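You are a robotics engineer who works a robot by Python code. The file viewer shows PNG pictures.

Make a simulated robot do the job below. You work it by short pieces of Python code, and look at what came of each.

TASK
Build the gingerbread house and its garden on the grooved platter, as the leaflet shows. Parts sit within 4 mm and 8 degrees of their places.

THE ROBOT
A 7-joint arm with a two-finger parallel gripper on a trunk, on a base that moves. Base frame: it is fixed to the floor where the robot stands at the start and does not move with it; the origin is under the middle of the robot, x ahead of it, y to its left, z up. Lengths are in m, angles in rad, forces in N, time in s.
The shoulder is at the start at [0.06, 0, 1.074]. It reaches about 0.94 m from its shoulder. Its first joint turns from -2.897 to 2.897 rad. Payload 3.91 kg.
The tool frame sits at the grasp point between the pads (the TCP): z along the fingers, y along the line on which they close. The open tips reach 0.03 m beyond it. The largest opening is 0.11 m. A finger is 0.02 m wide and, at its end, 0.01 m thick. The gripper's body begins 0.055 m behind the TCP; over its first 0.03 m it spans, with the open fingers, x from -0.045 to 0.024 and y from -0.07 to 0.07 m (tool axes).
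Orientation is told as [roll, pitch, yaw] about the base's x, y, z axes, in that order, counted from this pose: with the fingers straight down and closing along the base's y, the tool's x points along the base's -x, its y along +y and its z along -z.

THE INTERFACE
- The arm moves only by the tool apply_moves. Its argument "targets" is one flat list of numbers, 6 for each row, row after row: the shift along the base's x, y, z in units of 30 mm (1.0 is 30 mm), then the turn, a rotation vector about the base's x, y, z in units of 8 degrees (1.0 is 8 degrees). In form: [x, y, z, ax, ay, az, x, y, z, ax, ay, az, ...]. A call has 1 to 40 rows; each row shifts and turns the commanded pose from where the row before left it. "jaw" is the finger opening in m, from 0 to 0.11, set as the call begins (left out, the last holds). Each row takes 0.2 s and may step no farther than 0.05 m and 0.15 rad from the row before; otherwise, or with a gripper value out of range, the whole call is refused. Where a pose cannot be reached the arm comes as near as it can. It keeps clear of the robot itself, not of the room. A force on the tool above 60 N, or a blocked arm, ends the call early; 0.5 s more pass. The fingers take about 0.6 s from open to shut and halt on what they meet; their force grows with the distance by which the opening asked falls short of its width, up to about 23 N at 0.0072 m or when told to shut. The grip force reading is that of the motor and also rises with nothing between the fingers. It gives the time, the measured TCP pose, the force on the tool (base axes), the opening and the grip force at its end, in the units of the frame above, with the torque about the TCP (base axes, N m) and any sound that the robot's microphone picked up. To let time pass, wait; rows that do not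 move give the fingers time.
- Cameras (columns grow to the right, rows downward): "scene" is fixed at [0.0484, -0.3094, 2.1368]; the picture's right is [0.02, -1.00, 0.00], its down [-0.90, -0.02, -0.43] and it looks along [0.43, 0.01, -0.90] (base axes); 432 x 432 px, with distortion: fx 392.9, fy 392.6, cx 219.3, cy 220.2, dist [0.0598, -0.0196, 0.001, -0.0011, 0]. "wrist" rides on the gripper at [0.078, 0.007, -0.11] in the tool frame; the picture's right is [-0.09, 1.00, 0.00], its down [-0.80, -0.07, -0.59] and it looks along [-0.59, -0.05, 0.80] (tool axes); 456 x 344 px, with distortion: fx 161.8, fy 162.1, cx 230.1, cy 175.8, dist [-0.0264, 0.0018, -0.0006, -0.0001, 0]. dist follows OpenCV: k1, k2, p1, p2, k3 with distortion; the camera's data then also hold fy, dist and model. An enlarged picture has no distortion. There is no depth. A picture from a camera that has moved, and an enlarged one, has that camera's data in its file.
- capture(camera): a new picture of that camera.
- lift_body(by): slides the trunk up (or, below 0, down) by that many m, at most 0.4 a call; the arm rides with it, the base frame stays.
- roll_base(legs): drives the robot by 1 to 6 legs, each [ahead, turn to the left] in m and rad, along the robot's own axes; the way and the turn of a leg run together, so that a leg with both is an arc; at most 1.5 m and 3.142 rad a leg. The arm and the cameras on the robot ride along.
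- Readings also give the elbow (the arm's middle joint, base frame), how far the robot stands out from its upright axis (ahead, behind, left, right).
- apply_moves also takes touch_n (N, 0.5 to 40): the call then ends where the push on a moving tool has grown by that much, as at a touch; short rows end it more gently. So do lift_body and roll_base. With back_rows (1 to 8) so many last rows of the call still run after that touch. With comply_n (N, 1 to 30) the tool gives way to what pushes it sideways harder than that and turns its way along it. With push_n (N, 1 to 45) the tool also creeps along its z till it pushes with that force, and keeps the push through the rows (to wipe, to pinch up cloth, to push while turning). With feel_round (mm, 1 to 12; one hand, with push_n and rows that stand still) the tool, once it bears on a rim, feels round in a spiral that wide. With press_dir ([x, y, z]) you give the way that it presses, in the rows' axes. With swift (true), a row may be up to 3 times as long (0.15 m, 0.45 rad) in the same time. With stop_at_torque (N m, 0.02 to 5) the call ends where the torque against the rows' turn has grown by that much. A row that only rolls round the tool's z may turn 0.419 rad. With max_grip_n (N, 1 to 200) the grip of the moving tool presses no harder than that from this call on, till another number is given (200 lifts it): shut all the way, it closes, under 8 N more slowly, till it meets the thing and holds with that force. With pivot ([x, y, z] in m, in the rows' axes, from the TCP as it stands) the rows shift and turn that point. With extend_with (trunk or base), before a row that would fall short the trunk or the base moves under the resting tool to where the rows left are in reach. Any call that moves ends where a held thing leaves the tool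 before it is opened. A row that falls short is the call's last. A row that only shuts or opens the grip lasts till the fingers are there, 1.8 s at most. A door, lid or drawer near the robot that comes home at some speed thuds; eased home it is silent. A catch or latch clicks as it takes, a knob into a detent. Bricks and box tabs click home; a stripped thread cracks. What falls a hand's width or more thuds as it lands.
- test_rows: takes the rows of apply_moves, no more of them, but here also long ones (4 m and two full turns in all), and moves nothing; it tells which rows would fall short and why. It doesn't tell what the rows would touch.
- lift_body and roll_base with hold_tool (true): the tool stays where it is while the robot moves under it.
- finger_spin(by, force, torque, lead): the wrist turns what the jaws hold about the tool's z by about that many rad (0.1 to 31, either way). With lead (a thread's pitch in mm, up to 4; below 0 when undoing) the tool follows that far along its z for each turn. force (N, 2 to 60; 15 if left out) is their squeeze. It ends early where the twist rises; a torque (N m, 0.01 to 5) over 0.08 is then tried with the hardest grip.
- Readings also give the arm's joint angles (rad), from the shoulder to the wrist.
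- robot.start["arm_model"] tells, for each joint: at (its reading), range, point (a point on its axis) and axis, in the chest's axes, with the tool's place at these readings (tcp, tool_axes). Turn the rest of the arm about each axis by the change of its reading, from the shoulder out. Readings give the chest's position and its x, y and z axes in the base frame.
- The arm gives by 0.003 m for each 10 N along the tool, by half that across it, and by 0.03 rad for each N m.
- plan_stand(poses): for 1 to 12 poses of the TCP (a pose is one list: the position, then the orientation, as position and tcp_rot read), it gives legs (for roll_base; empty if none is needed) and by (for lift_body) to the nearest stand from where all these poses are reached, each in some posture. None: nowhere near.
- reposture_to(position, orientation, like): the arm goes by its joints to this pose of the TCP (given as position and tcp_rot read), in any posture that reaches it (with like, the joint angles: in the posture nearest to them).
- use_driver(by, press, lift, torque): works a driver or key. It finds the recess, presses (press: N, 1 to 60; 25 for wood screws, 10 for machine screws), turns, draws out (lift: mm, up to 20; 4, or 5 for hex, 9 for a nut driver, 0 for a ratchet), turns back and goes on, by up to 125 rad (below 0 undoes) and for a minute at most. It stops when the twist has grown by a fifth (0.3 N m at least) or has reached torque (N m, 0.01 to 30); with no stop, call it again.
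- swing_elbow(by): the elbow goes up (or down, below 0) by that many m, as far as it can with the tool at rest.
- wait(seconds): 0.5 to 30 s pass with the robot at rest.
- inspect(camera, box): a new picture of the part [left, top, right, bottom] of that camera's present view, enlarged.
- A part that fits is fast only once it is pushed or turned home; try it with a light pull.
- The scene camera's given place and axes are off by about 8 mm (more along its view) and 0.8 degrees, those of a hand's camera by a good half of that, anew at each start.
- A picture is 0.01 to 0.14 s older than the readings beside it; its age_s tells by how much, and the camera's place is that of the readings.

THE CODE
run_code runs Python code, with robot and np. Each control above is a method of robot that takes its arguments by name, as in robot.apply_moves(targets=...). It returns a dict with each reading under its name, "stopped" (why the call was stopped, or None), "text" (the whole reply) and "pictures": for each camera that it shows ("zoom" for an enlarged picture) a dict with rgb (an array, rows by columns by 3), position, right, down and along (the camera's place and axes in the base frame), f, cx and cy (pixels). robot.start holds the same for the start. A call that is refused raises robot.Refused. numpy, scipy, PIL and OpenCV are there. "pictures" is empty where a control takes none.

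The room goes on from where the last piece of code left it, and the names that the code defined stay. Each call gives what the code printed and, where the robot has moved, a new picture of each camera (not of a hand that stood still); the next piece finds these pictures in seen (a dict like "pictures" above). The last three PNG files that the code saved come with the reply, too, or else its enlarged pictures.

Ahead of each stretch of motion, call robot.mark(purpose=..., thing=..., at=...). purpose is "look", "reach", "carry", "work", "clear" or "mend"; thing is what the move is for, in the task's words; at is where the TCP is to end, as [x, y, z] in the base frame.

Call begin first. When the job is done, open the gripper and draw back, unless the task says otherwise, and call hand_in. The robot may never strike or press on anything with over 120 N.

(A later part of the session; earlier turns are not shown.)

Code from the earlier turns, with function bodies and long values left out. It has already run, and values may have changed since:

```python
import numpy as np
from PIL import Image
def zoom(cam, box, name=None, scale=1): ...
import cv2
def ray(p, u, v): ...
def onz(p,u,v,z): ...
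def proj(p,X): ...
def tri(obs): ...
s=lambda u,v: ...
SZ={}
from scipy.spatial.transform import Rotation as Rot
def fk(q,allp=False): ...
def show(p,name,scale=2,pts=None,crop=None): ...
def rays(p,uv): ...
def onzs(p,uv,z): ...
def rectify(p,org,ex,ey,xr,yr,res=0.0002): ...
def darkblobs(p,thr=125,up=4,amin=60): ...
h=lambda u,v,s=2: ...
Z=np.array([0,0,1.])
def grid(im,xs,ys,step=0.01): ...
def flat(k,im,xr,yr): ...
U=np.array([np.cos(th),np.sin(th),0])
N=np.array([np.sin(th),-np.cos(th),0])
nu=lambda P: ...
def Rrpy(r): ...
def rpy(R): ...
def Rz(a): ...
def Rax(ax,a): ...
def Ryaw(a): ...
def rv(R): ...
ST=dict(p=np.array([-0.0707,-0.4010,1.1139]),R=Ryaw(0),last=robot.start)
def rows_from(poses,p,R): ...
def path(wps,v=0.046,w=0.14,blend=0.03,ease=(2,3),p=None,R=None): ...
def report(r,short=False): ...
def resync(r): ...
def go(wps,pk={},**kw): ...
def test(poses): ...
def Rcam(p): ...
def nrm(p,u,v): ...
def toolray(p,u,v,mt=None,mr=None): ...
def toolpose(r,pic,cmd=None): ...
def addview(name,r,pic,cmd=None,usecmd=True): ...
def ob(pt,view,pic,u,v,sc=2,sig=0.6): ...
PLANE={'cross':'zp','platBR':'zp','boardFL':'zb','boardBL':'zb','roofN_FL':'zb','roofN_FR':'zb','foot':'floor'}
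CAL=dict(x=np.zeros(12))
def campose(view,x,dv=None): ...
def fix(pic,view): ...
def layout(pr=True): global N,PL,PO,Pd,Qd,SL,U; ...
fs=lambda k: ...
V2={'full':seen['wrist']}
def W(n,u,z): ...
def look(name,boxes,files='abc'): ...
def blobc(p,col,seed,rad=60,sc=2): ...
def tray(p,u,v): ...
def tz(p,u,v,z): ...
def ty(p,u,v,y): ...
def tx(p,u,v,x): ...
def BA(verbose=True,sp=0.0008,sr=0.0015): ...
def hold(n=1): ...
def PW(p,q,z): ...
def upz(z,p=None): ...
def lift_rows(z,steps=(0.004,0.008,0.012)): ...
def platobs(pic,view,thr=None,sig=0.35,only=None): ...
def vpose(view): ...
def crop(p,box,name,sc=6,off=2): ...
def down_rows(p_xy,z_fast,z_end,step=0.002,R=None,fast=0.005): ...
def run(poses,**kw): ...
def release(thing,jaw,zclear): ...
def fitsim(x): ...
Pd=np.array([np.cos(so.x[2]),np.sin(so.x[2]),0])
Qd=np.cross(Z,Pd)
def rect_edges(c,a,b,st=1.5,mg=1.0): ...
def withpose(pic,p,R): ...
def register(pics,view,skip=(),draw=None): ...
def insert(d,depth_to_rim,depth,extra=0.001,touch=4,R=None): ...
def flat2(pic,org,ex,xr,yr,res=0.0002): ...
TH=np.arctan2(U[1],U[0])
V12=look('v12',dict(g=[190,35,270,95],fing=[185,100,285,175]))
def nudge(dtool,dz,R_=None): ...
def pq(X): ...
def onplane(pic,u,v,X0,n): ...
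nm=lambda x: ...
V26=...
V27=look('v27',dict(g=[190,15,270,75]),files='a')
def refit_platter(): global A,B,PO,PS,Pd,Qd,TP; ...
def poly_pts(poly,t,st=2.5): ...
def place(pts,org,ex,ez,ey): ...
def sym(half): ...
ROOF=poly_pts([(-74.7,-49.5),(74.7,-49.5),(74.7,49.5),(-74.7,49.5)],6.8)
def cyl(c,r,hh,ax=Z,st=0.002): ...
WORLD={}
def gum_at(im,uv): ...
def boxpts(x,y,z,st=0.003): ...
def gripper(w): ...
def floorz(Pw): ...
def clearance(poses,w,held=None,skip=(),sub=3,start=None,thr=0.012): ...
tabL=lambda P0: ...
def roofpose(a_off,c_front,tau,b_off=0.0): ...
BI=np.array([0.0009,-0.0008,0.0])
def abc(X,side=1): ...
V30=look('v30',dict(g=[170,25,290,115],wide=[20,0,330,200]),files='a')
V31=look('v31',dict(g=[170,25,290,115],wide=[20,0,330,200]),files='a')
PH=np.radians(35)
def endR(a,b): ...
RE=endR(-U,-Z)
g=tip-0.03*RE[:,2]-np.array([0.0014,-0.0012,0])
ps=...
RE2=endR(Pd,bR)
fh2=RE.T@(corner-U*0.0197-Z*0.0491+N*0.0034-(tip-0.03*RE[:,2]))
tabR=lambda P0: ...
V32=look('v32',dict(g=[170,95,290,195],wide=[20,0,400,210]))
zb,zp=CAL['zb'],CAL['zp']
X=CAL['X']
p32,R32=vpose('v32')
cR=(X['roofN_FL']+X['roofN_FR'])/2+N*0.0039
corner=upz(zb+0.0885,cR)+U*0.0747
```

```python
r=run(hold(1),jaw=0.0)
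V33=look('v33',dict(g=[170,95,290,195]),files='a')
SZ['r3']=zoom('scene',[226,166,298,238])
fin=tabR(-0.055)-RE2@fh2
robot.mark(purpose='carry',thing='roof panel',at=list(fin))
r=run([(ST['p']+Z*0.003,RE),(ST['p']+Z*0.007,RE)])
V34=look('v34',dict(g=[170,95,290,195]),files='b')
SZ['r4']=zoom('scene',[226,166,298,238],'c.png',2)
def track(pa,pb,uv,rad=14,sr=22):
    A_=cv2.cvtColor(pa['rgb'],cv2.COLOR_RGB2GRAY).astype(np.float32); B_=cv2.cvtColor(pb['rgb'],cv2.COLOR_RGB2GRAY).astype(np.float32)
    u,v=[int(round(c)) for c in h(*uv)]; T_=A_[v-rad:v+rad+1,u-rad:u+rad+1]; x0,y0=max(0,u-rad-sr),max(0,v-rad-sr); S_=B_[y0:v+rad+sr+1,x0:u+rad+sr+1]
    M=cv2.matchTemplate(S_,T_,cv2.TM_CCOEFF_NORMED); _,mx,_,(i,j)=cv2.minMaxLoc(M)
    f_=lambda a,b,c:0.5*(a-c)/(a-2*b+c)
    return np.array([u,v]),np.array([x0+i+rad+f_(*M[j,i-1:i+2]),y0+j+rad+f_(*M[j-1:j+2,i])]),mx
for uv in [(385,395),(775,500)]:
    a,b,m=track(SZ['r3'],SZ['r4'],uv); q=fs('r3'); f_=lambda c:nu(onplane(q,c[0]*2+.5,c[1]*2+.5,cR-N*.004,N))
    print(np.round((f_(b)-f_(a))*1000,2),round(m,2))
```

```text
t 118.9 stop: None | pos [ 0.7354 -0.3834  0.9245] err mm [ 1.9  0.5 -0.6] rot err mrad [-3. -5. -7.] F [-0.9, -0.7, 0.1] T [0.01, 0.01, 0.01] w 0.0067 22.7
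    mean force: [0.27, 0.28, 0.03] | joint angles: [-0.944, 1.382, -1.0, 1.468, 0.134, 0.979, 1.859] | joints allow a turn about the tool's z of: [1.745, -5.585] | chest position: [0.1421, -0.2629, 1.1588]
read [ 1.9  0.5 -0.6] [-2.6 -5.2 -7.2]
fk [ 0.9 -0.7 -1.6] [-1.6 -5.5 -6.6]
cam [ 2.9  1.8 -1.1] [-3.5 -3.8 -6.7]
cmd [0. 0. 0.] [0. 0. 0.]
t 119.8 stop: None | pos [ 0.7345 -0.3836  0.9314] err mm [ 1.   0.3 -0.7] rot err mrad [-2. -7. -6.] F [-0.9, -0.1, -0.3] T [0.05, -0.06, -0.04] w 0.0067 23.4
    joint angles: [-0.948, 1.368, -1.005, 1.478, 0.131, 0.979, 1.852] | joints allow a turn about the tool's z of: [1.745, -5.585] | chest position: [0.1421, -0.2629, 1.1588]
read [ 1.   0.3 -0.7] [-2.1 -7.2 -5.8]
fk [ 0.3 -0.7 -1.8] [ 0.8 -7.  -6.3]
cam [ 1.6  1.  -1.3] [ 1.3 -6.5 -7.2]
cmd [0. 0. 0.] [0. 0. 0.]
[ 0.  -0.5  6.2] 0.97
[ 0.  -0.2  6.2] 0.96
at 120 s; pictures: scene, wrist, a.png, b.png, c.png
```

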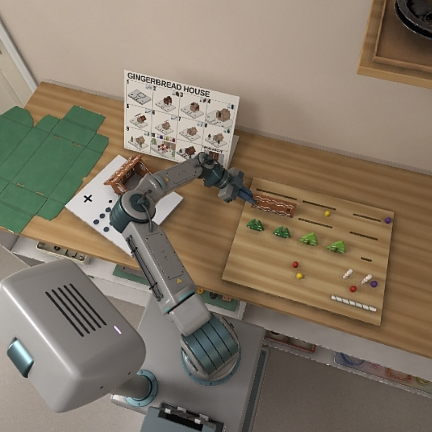

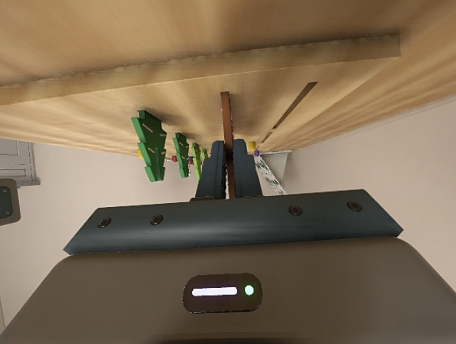

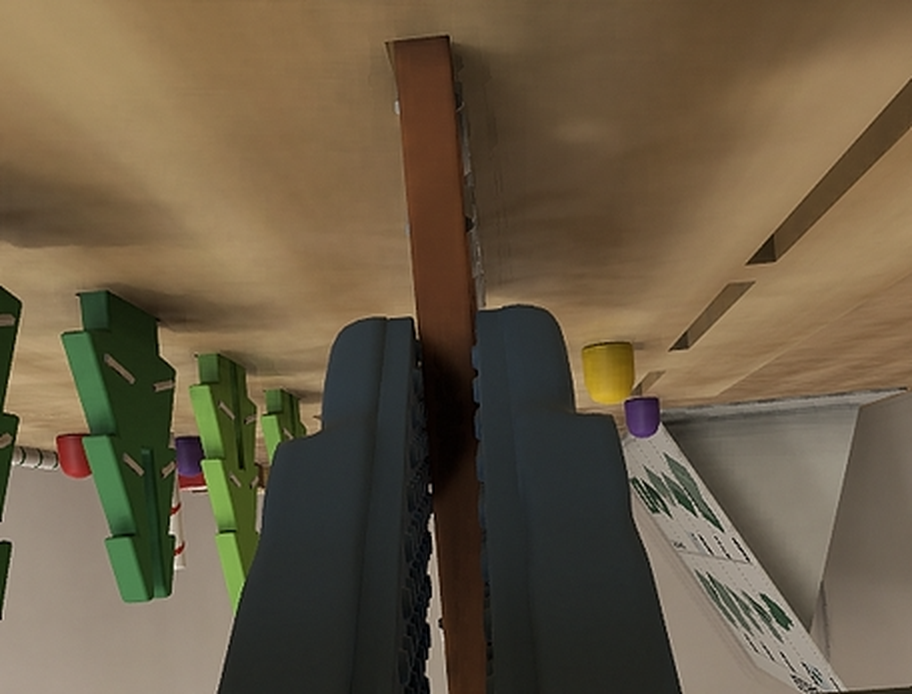

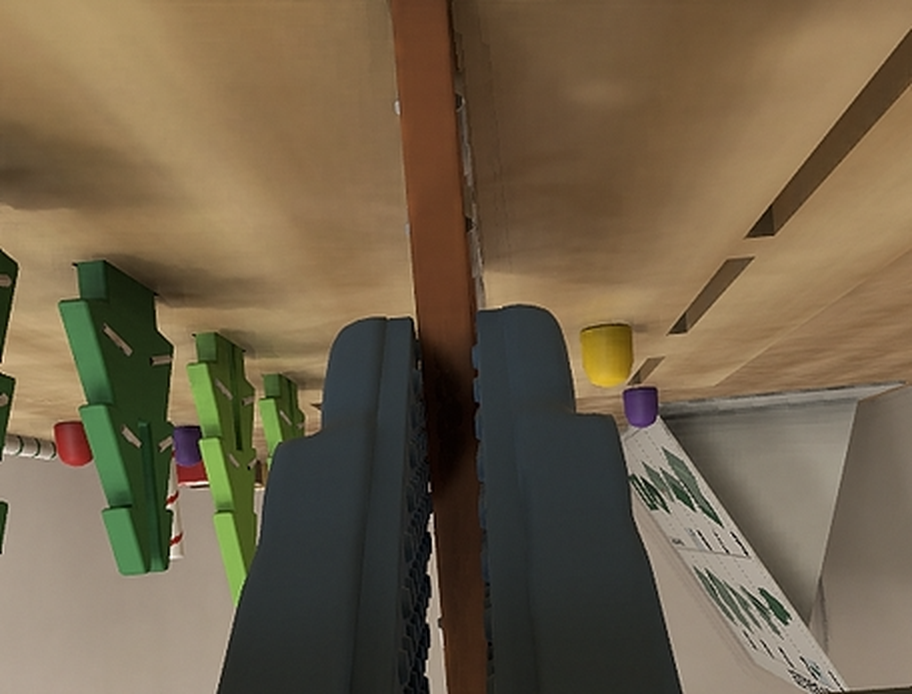

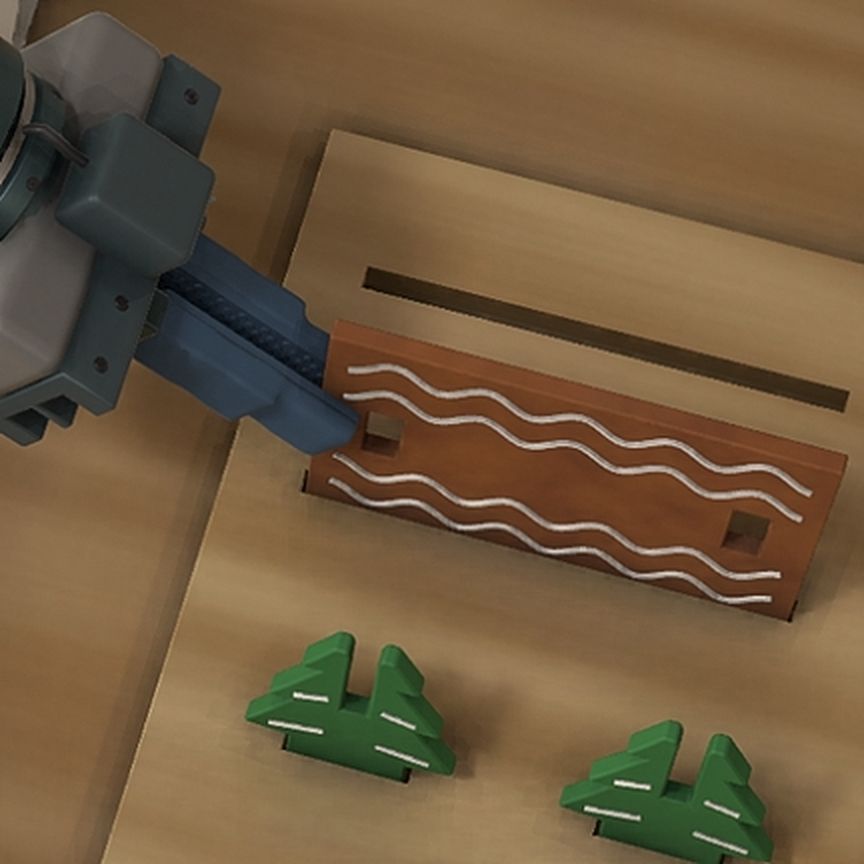

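```python
fh2=R32.T@(corner-U*0.0197-Z*0.0491-p32); fh2[1]=0.0036; print(fh2)
a_t=np.array([-np.sin(PH),0,np.cos(PH)]); b_t=np.array([np.cos(PH),0,np.sin(PH)])
held2=place(ROOF,fh2*[1,0,1]+a_t*0.055,a_t,b_t,np.eye(3)[1])
bR=(-Qd-Z)/2**.5; cRt=(-Qd+Z)/2**.5; RE2=endR(Pd,bR)
def roofpose2(a_off,c,b_off=0.0,dR=np.zeros(3)):
    R=Rot.from_rotvec(dR).as_matrix()@RE2
    return tabR(-0.055+a_off)+cRt*c+bR*b_off-R@fh2-BI,R
hv=roofpose2(-0.0005,0.0195,-0.0005)
del WORLD['roofN']
l=lift_rows(0,(0.006,0.012))
ps=l+path([(W(0.79,-0.15,1.0),RE),(hv[0]+cRt*0.07-Pd*0.01,Rz(-0.25)@RE2),(hv[0]+cRt*0.02,RE2),hv],p=l[-1][0],R=l[-1][1],ease=(2,5),blend=0.015,v=0.032,w=0.1)
t=test(ps); _=clearance(ps[2:],0.0067,held2,start=ps[1])
```

```text
[-0.0052  0.0036  0.0419]
every row is in reach
rows 21 | clearance mm (row): fing-gF 5.6 (20), held-gR 5.9 (20), held-floor 18.5 (0)
at 120 s; pictures: scene, wrist
```

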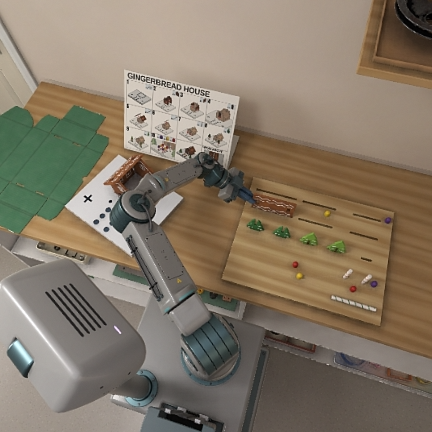

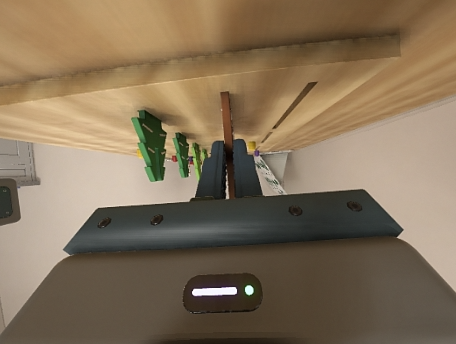

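```python
r=run(ps); print(nu(np.array(r['elbow'])))
V35=look('v35',dict(g=[170,95,290,195],wide=[60,0,456,210]),files='a')
p,R=register([V35['wide']],'v35',draw='b.png',skip=('gR','gF','wR','wL','door'))
print('front hole',abc(p+R@fh2,-1),'rear hole',abc(p+R@(fh2+a_t*.11),-1))
SZ['h9']=zoom('scene',[104,140,176,212],'c.png',2)
```

```text
t 124.9 stop: None | pos [0.6835 0.0447 0.998 ] err mm [ 0.1 -0.9 -0.6] rot err mrad [-0. -8. -5.] F [-0.3, 0.1, -0.7] T [0.06, 0.01, 0.0] w 0.0067 23.0
    joint angles: [-1.578, 1.25, -0.792, 1.283, -0.344, 1.236, 1.197] | joints allow a turn about the tool's z of: [2.618, -4.538] | chest position: [0.142, -0.2628, 1.1591]
[0.2903 0.1511 1.253 ]
read [ 0.1 -0.9 -0.6] [-0.1 -8.4 -5.1]
fk [-0.2 -2.3 -1.3] [-0.2 -7.  -4.5]
cam [-0.6  0.3 -0.8] [ 0.7 -7.2 -2.6]
cmd [0. 0. 0.] [0. 0. 0.]
reg n 90 med res mm 0.052 dx [ 0.52  1.15 -0.45  0.45 -0.35 -0.33 -0.05] | actual-cmd [ 0.27  0.19 -1.35] [ 0.6 -7.8 -4.4]
front hole [-56.5   0.1  18.4] rear hole [53.5 -0.1 19.2]
at 125 s; pictures: scene, wrist, a.png, b.png, c.png
```

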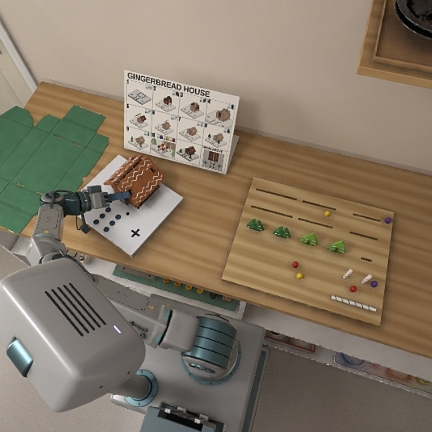

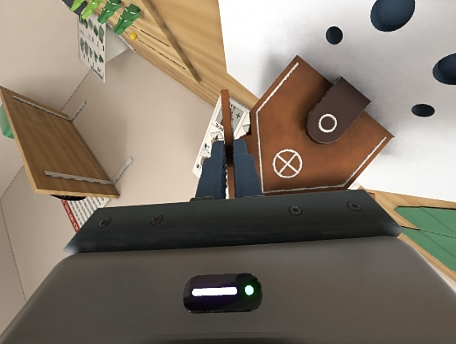

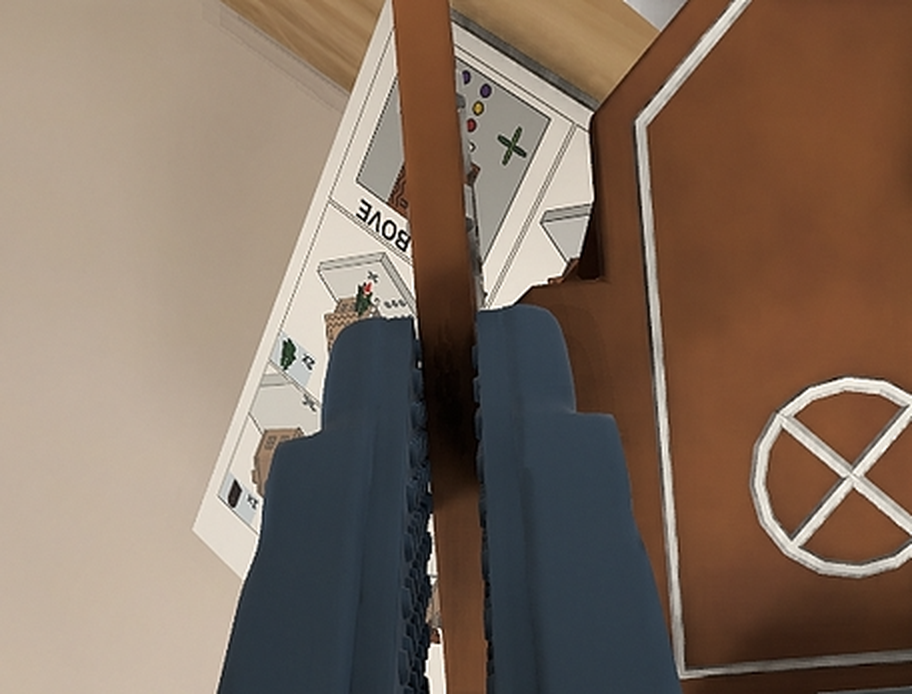

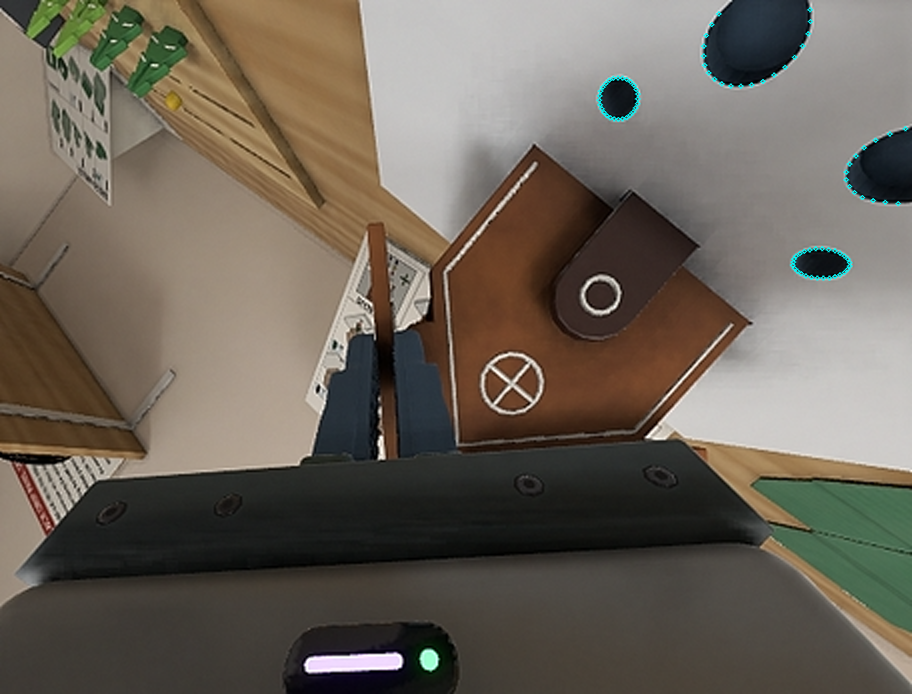

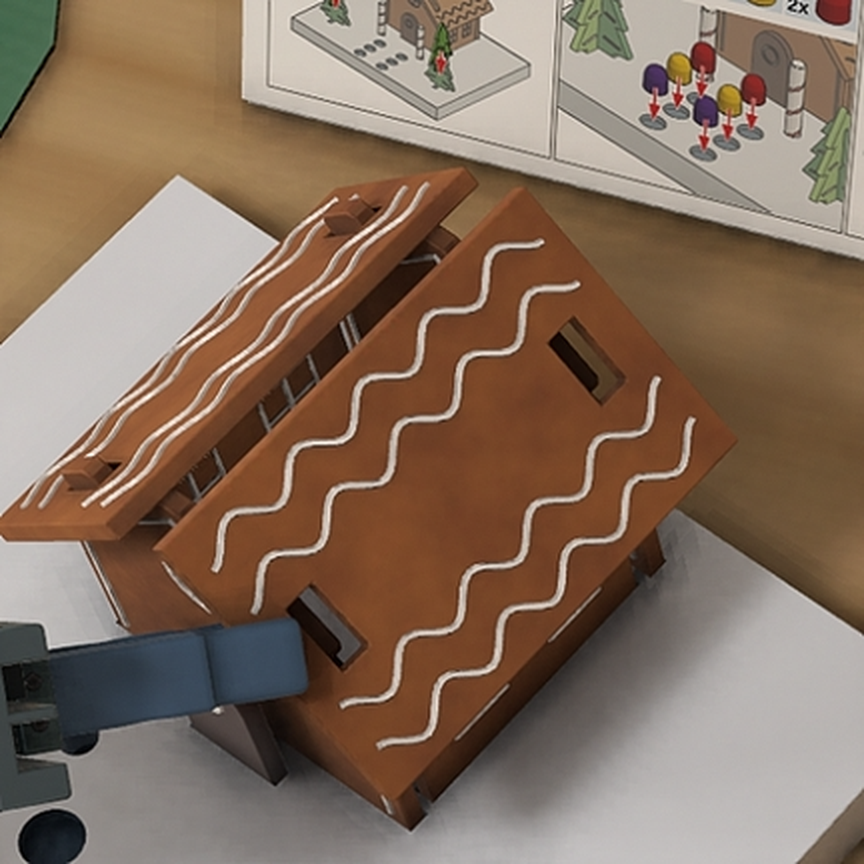

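```python
q=fs('h9'); T0_=tabR(0)
for nm_,cs,c_ in [('front',[(287,608),(311,583),(367,645),(343,671)],.0252),('rear',[(548,340),(571,317),(627,380),(604,404)],.0260)]:
    H_=np.array([abc(onplane(q,*uv,T0_+cRt*c_,cRt),-1) for uv in cs]); print(nm_,H_[:,:2].tolist(),H_.mean(0))
print('panel corners',[abc(onplane(q,*uv,T0_+cRt*c_,cRt),-1)[:2] for uv,c_ in [((160,552),.025),((519,190),.026),((737,440),.026),((397,800),.025)]])
print('tab edges',[abc(onplane(q,*uv,T0_+cRt*.0133,cRt),-1)[:2] for uv in [(300,599),(340,645),(558,335),(597,379)]])
qq=withpose(V35['g'],p,R)
print('front tab lower side',[abc(onplane(qq,*uv,PW(-.0584,0,0),Pd),-1) for uv in [(606,280),(532,287),(595,112)]])
print('window',pq(tri([ray(qq,*h(852,476)),ray(fs('h8'),*h(341,634))])[0]))
im=grid(*rectify(q,T0_+cRt*.0133,Pd,-bR,(-.075,.075),(-.025,.025),0.00011),step=0.005); Image.fromarray((255*(im/255.)**0.6).astype(np.uint8)).save('a.png')
im=grid(*rectify(fs('h8'),T0_+cRt*.0133,Pd,-bR,(-.075,.075),(-.025,.025),0.00011),step=0.005); Image.fromarray((255*(im/255.)**0.8).astype(np.uint8)).save('b.png')
```

```text
front [[-60.2, -11.6], [-50.3, -11.7], [-50.5, 12.0], [-60.8, 12.3]] [-55.45   0.25  25.2 ]
rear [[49.6, -12.1], [59.5, -12.0], [60.0, 12.7], [49.8, 12.7]] [54.725  0.325 26.   ]
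panel corners [array([-75.6, -47.6]), array([ 72.6, -48.3]), array([73.8, 49. ]), array([-74.8,  49.5])]
tab edges [array([-52.4,  -7.5]), array([-53.,  10.]), array([57.6, -7.5]), array([57.8,  9.8])]
front tab lower side [array([-58.4,  11.3,  -0.3]), array([-58.4,  11.3,  10.1]), array([-58.4,  34.5,  -0.6])]
window [-59.53  -0.42  84.02]
at 125 s; pictures: a.png, b.png
```

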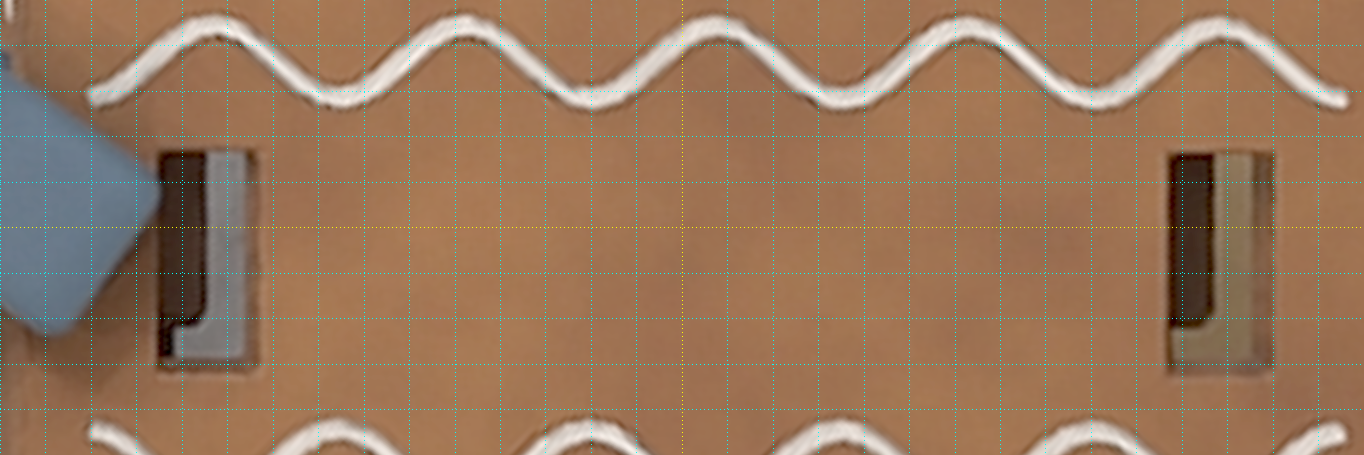

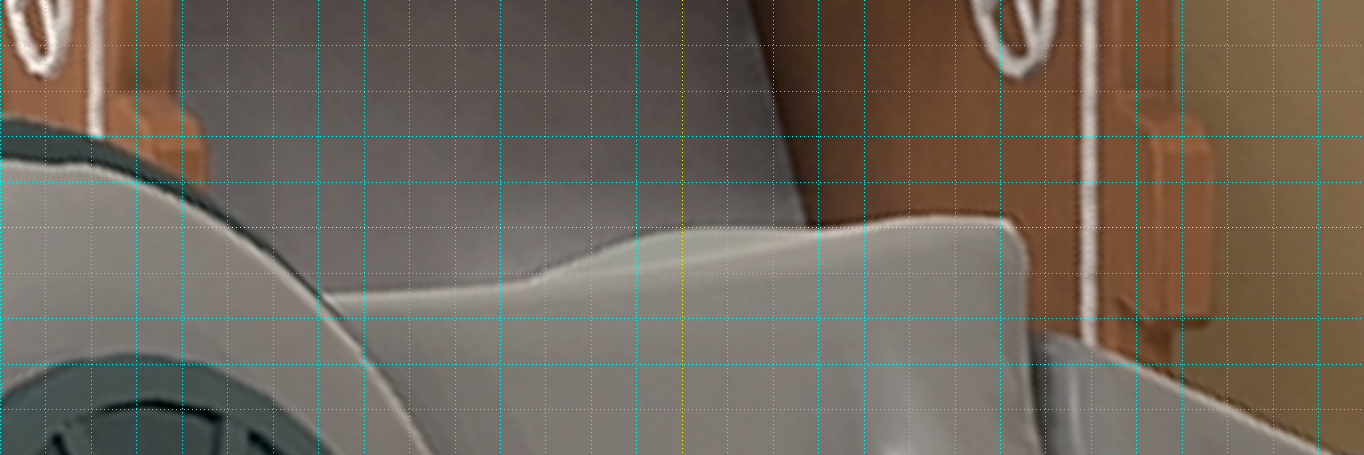

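```python
ps=[roofpose2(0.0,c/1000,-0.0005) for c in [18,16,14,12,9.5,7,4.8,3,1.6,0.5]]
r=run(ps,touch_n=2.5)
V36=look('v36',dict(g=[170,95,290,195],wide=[60,0,456,210]),files='a')
p,R=register([V36['wide']],'v36',skip=('gR','gF','wR','wL','door'))
print('front hole',abc(p+R@fh2,-1),'rear hole',abc(p+R@(fh2+a_t*.11),-1))
SZ['h10']=zoom('scene',[104,140,176,212],'c.png',2)
```

```text
t 127.3 stop: None | pos [0.6915 0.0555 0.9858] err mm [ 0.  -0.8  0.6] rot err mrad [-0. -8. -5.] F [-1.0, 0.5, -0.9] T [0.02, 0.06, -0.03] w 0.0067 23.0
    joint angles: [-1.548, 1.295, -0.778, 1.197, -0.333, 1.271, 1.194] | joints allow a turn about the tool's z of: [2.443, -4.538] | chest position: [0.1421, -0.2628, 1.1591]
read [ 0.  -0.8  0.6] [-0.1 -8.4 -5.1]
fk [-0.2 -1.7 -0.7] [ 0.3 -6.9 -5.2]
cam [ 0.3 -1.6  0.3] [ 0.8 -8.8 -2.7]
cmd [0. 0. 0.] [0. 0. 0.]
reg n 104 med res mm 0.047 dx [ 0.12  1.57 -1.13  0.78 -0.21 -0.11 -0.06] | actual-cmd [ 0.14  0.22 -1.06] [ 1.1 -8.3 -4.4]
front hole [-56.2  -0.1  -0.4] rear hole [53.8 -0.2  0.4]
at 127 s; pictures: scene, wrist, a.png, c.png
```

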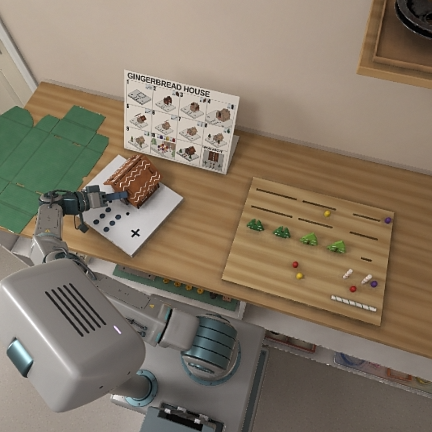

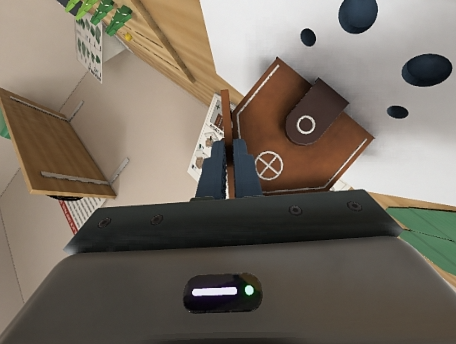

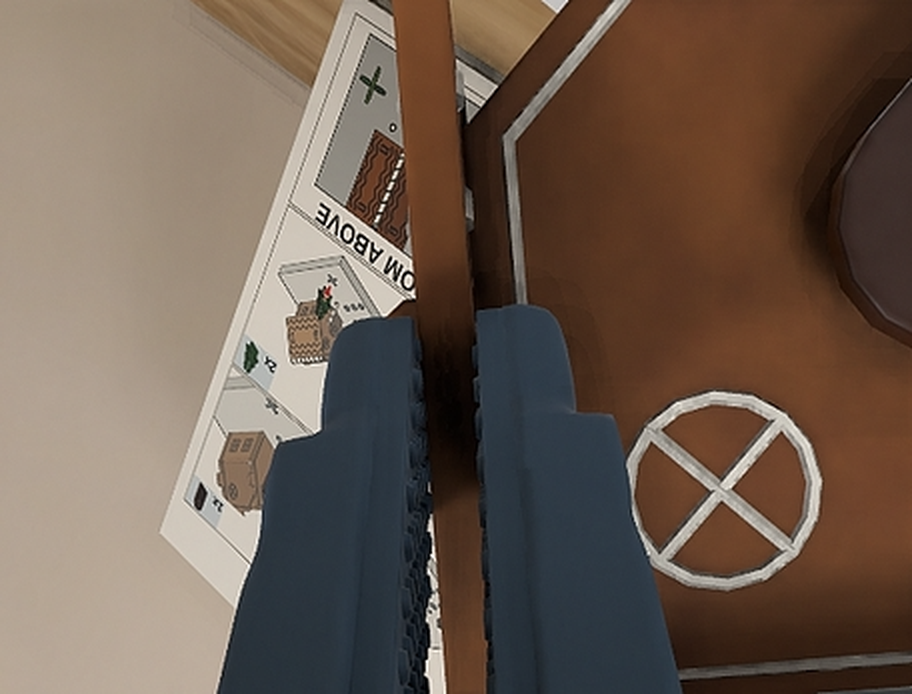

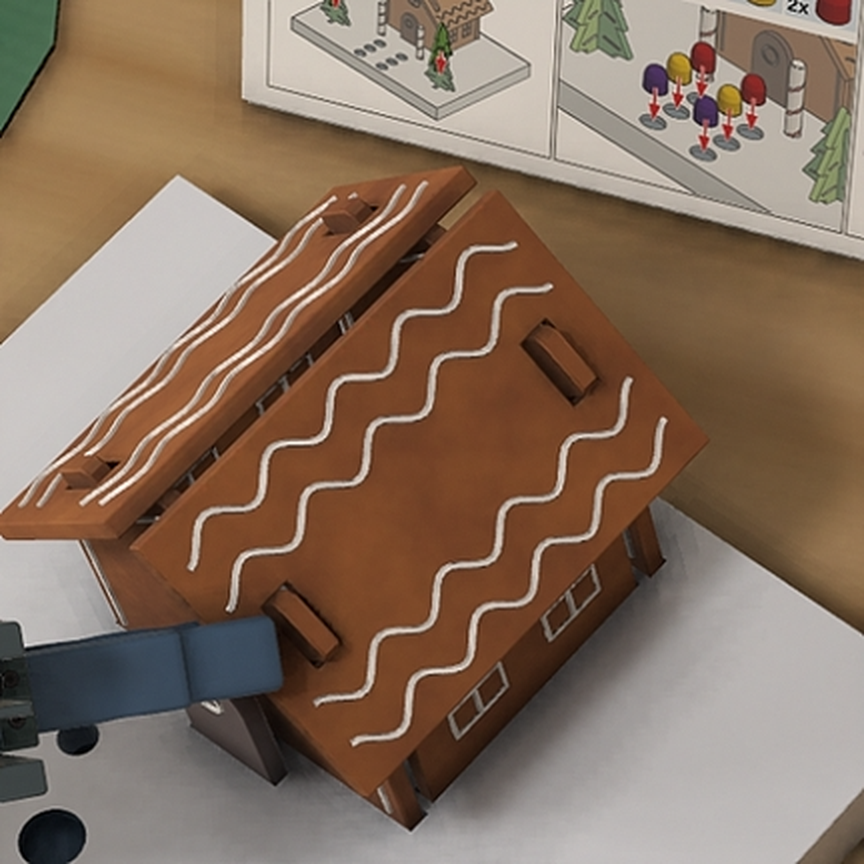

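```python
SZ['rod']=zoom('scene',[318,268,390,340],'a.png',2)
q=fs('post')
for uv in [(135,532),(141,488),(660,685)]: print('slot',nu(onz(q,*h(*uv),zb)))
q2=fix(V2['post'],'v2'); q12=fix(V12['right'],'v12')
for uv in [(843,78),(810,129)]: print('slot v2',nu(onz(q2,*h(*uv),zb)))
# silhouette tangents in the (n,z) plane
def tang(q,uv):
    o,d=ray(q,*h(*uv)); o2=np.array([o@N,o[2]]); d2=np.array([d@N,d[2]]); d2/=np.linalg.norm(d2); nrm_=np.array([-d2[1],d2[0]]); return nrm_,o2@nrm_
Ls=[(tang(q,(300,520)),1),(tang(q,(290,564)),-1),(tang(q,(560,598)),1),(tang(q,(548,642)),-1),(tang(q2,(765,0)),-1),(tang(q2,(712,0)),1),(tang(q2,(820,59)),-1),(tang(q2,(780,88)),1),(tang(q12,(780,462)),1),(tang(q12,(845,462)),-1),(tang(q12,(735,528)),1),(tang(q12,(793,528)),-1)]
A_=np.array([[n_[0],n_[1],s_] for (n_,c_),s_ in Ls]); b_=np.array([c_ for (n_,c_),s_ in Ls])
x=np.linalg.lstsq(A_,b_,rcond=None)[0]; print('n,z,r',x,x[1]-zb,np.round((A_@x-b_)*1000,2))
for uv in [(140,506),(672,654)]: print('end',nu(onz(q,*h(*uv),x[1])))
crop(V12['right'],(660,340,912,620),'b.png',7)
```

```text
slot [ 0.5533 -0.5316  0.8652]
slot [ 0.5658 -0.5311  0.8652]
slot [ 0.553  -0.6729  0.8652]
slot v2 [ 0.5527 -0.5315  0.8652]
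slot v2 [ 0.5655 -0.5313  0.8652]
n,z,r [0.5613 0.8692 0.0057] 0.003993679582137921 [-0.8  -0.02  0.01  0.86 -1.8   0.46  0.33  0.95 -0.31  0.57 -0.29  0.08]
end [ 0.5594 -0.5309  0.8692]
end [ 0.5609 -0.6737  0.8692]
at 127 s; pictures: a.png, b.png
```

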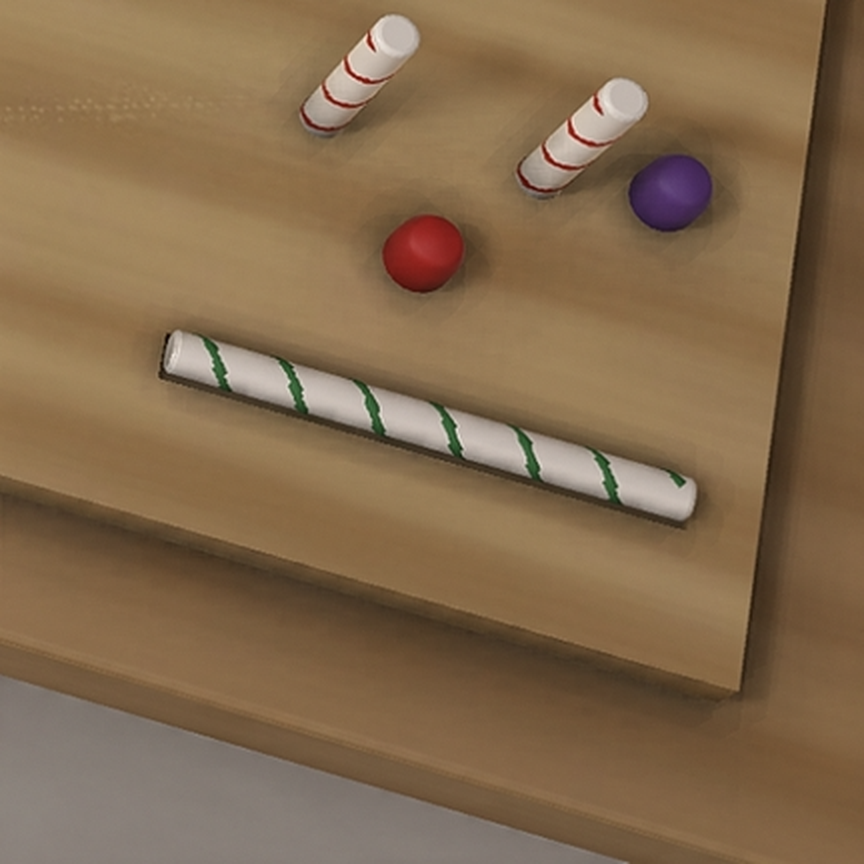

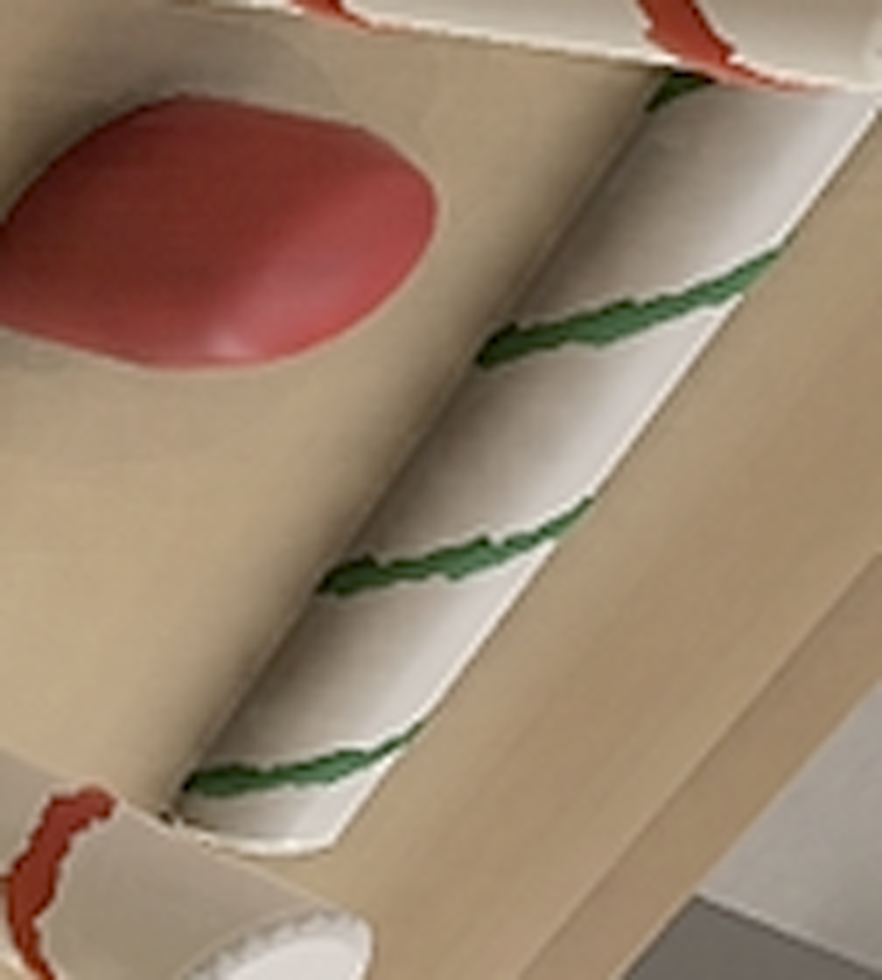

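```python
WORLD['roofR']=place(ROOF,tabR(-0.0005)+cRt*0.0034+bR*0.001,Pd,bR,cRt)
rodC=W(0.5602,-0.6022,zb+0.0035)
WORLD['rod']=cyl(rodC-U*0.07,0.0058,0.14,U)
RR=Ryaw(TH-np.pi)
g=upz(zb+0.0345,rodC)-np.array([0.0005,-0.0008,0])
p0,R0_=ST['p'],ST['R']
Rm=Rot.from_rotvec(0.6*rv(RR@R0_.T)).as_matrix()@R0_
ps=path([(p0-R0_[:,2]*0.05,R0_),(W(0.60,0.08,1.06),Rot.from_rotvec(0.3*rv(RR@R0_.T)).as_matrix()@R0_),(W(0.63,-0.22,1.04),RR),(upz(0.985,g)+U*0.015,RR),(g,RR)],ease=(2,4),blend=0.015,v=0.045)
t=test(ps); cl=clearance(ps,0.022)
```

```text
every row is in reach
rows 29 | clearance mm (row): fing-floor 4.5 (28), fing-rod 4.6 (28), fing-roofR 7.0 (0), fing-red2 16.5 (27), body-post2 20.3 (28)
at 127 s; pictures: scene, wrist
```

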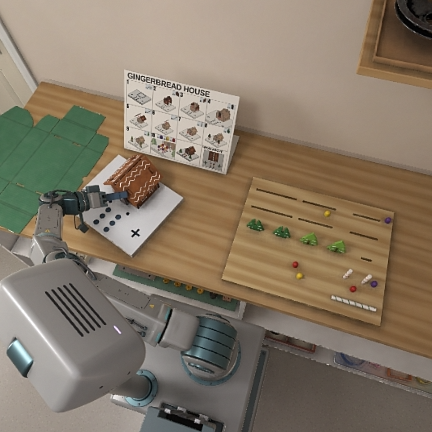

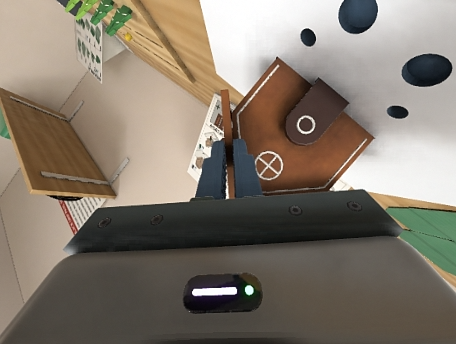

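```python
release('roof panel',0.022,1.03)
robot.mark(purpose='reach',thing='ridge candy',at=list(g))
r=run(ps); print(nu(np.array(r['elbow'])))
V37=look('v37',dict(g=[170,10,290,100],fing=[185,110,275,178]))
SZ['h11']=zoom('scene',[100,140,172,212],'c.png',2)
```

```text
t 127.8 stop: None | pos [0.6917 0.0558 0.9856] err mm [ 0.2 -0.5  0.4] rot err mrad [-0. -8. -5.] F [0.3, -0.4, -0.4] T [0.03, 0.03, 0.02] w 0.0225 0.1
    mean force: [-0.4, -0.2, -0.44] | joint angles: [-1.548, 1.295, -0.777, 1.194, -0.333, 1.272, 1.194] | joints allow a turn about the tool's z of: [2.443, -4.538] | chest position: [0.142, -0.2627, 1.1591]
t 134.1 stop: None | pos [ 0.3841 -0.7252  0.9001] err mm [-0.1  1.   0.4] rot err mrad [ -2.   1. -11.] F [0.9, -0.8, -0.3] T [-0.03, 0.03, 0.0] w 0.0225 0.0
    joint angles: [0.496, 0.873, -0.546, 1.901, 0.789, 0.593, 0.017] | joints allow a turn about the tool's z of: [3.316, -4.538] | chest position: [0.142, -0.2632, 1.1591]
[ 0.5286 -0.3831  1.3782]
read [-0.1  1.   0.4] [ -1.9   0.5 -10.8]
fk [-0.1  0.2 -0.9] [-2.7  0.5 -7.6]
cam [ 0.7  2.4 -1.1] [-3.3  1.6 -7.2]
cmd [0. 0. 0.] [0. 0. 0.]
at 134 s; pictures: scene, wrist, a.png, b.png, c.png
```

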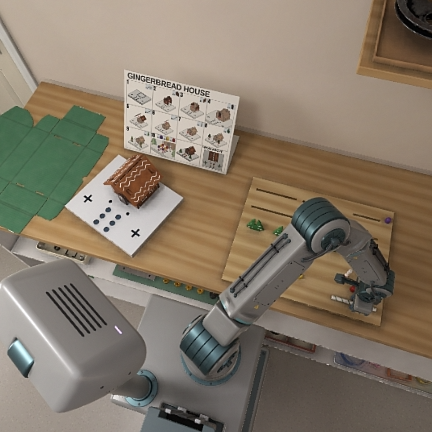

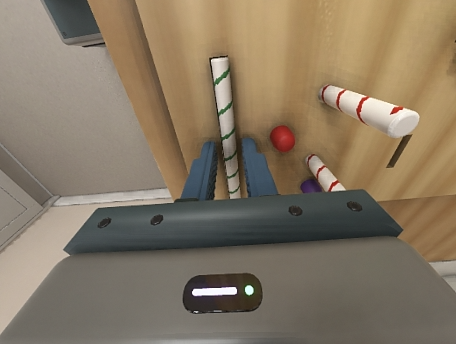

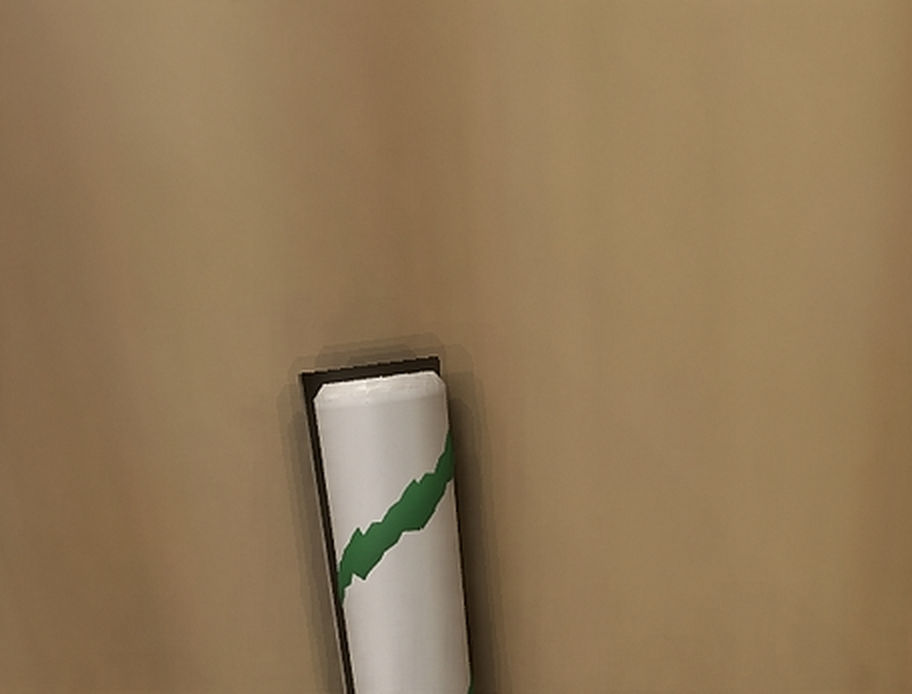

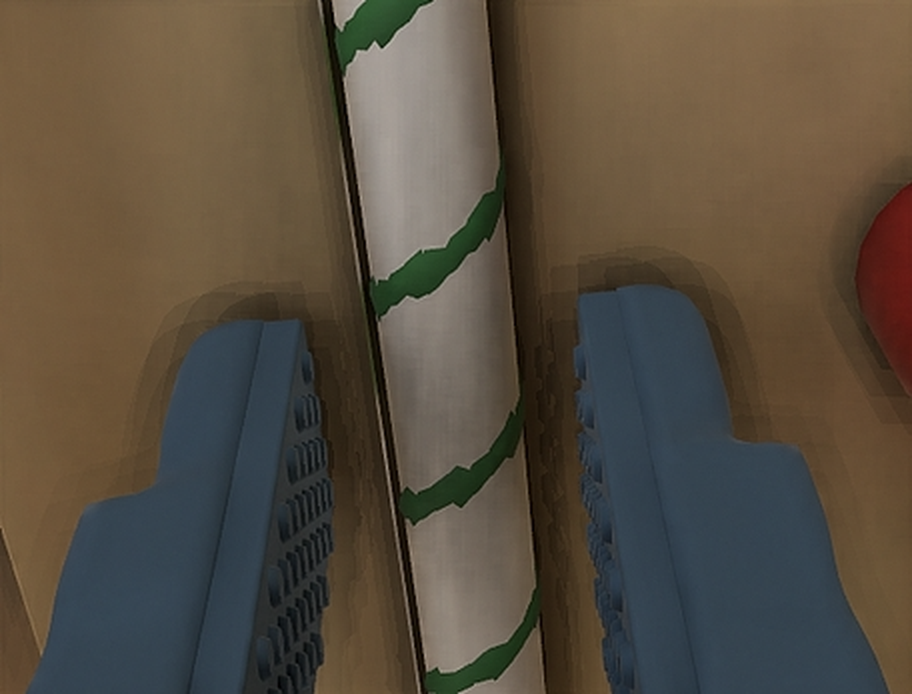

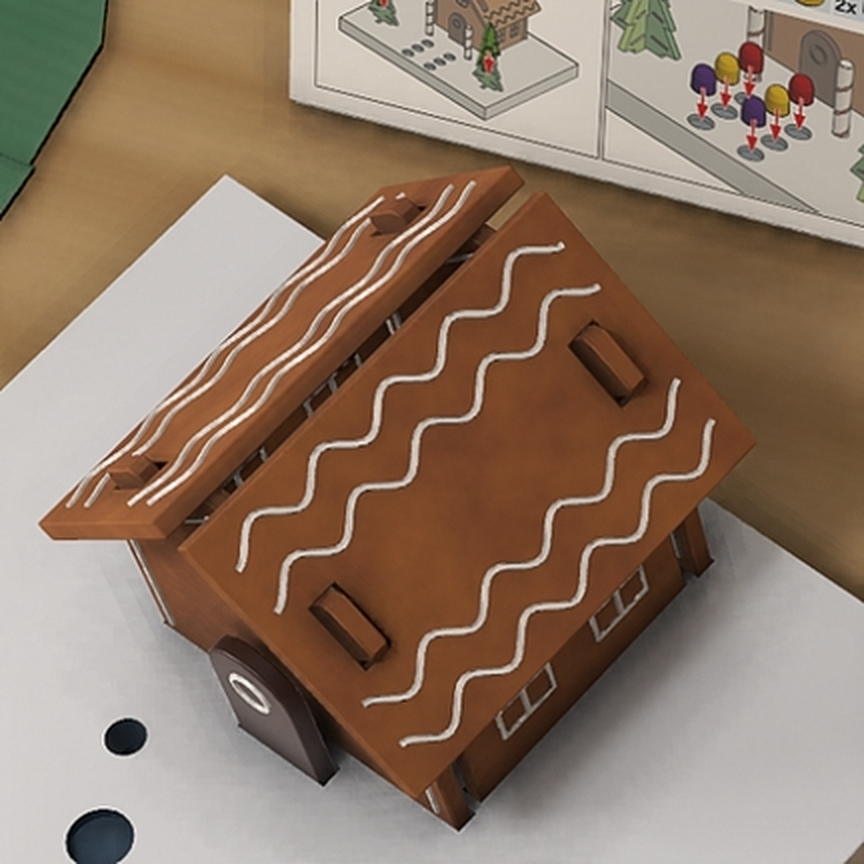

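```python
V37['right']=zoom('wrist',[260,70,440,205],'a.png',2); V37['door']=zoom('wrist',[365,100,440,175],'b.png',2)
for k,w_,s_,v2 in [('rod_FL',(302,373),(135,532),(843,78)),('rod_BL',(439,356),(141,488),(810,129))]:
    ob(k,'v37',V37['g'],*w_); ob(k,'s',SZ['post'],*s_,sig=1); ob(k,'v2',V2['post'],*v2,sig=1.5); PLANE[k]='zb'
```

```text
at 134 s; pictures: a.png, b.png
```

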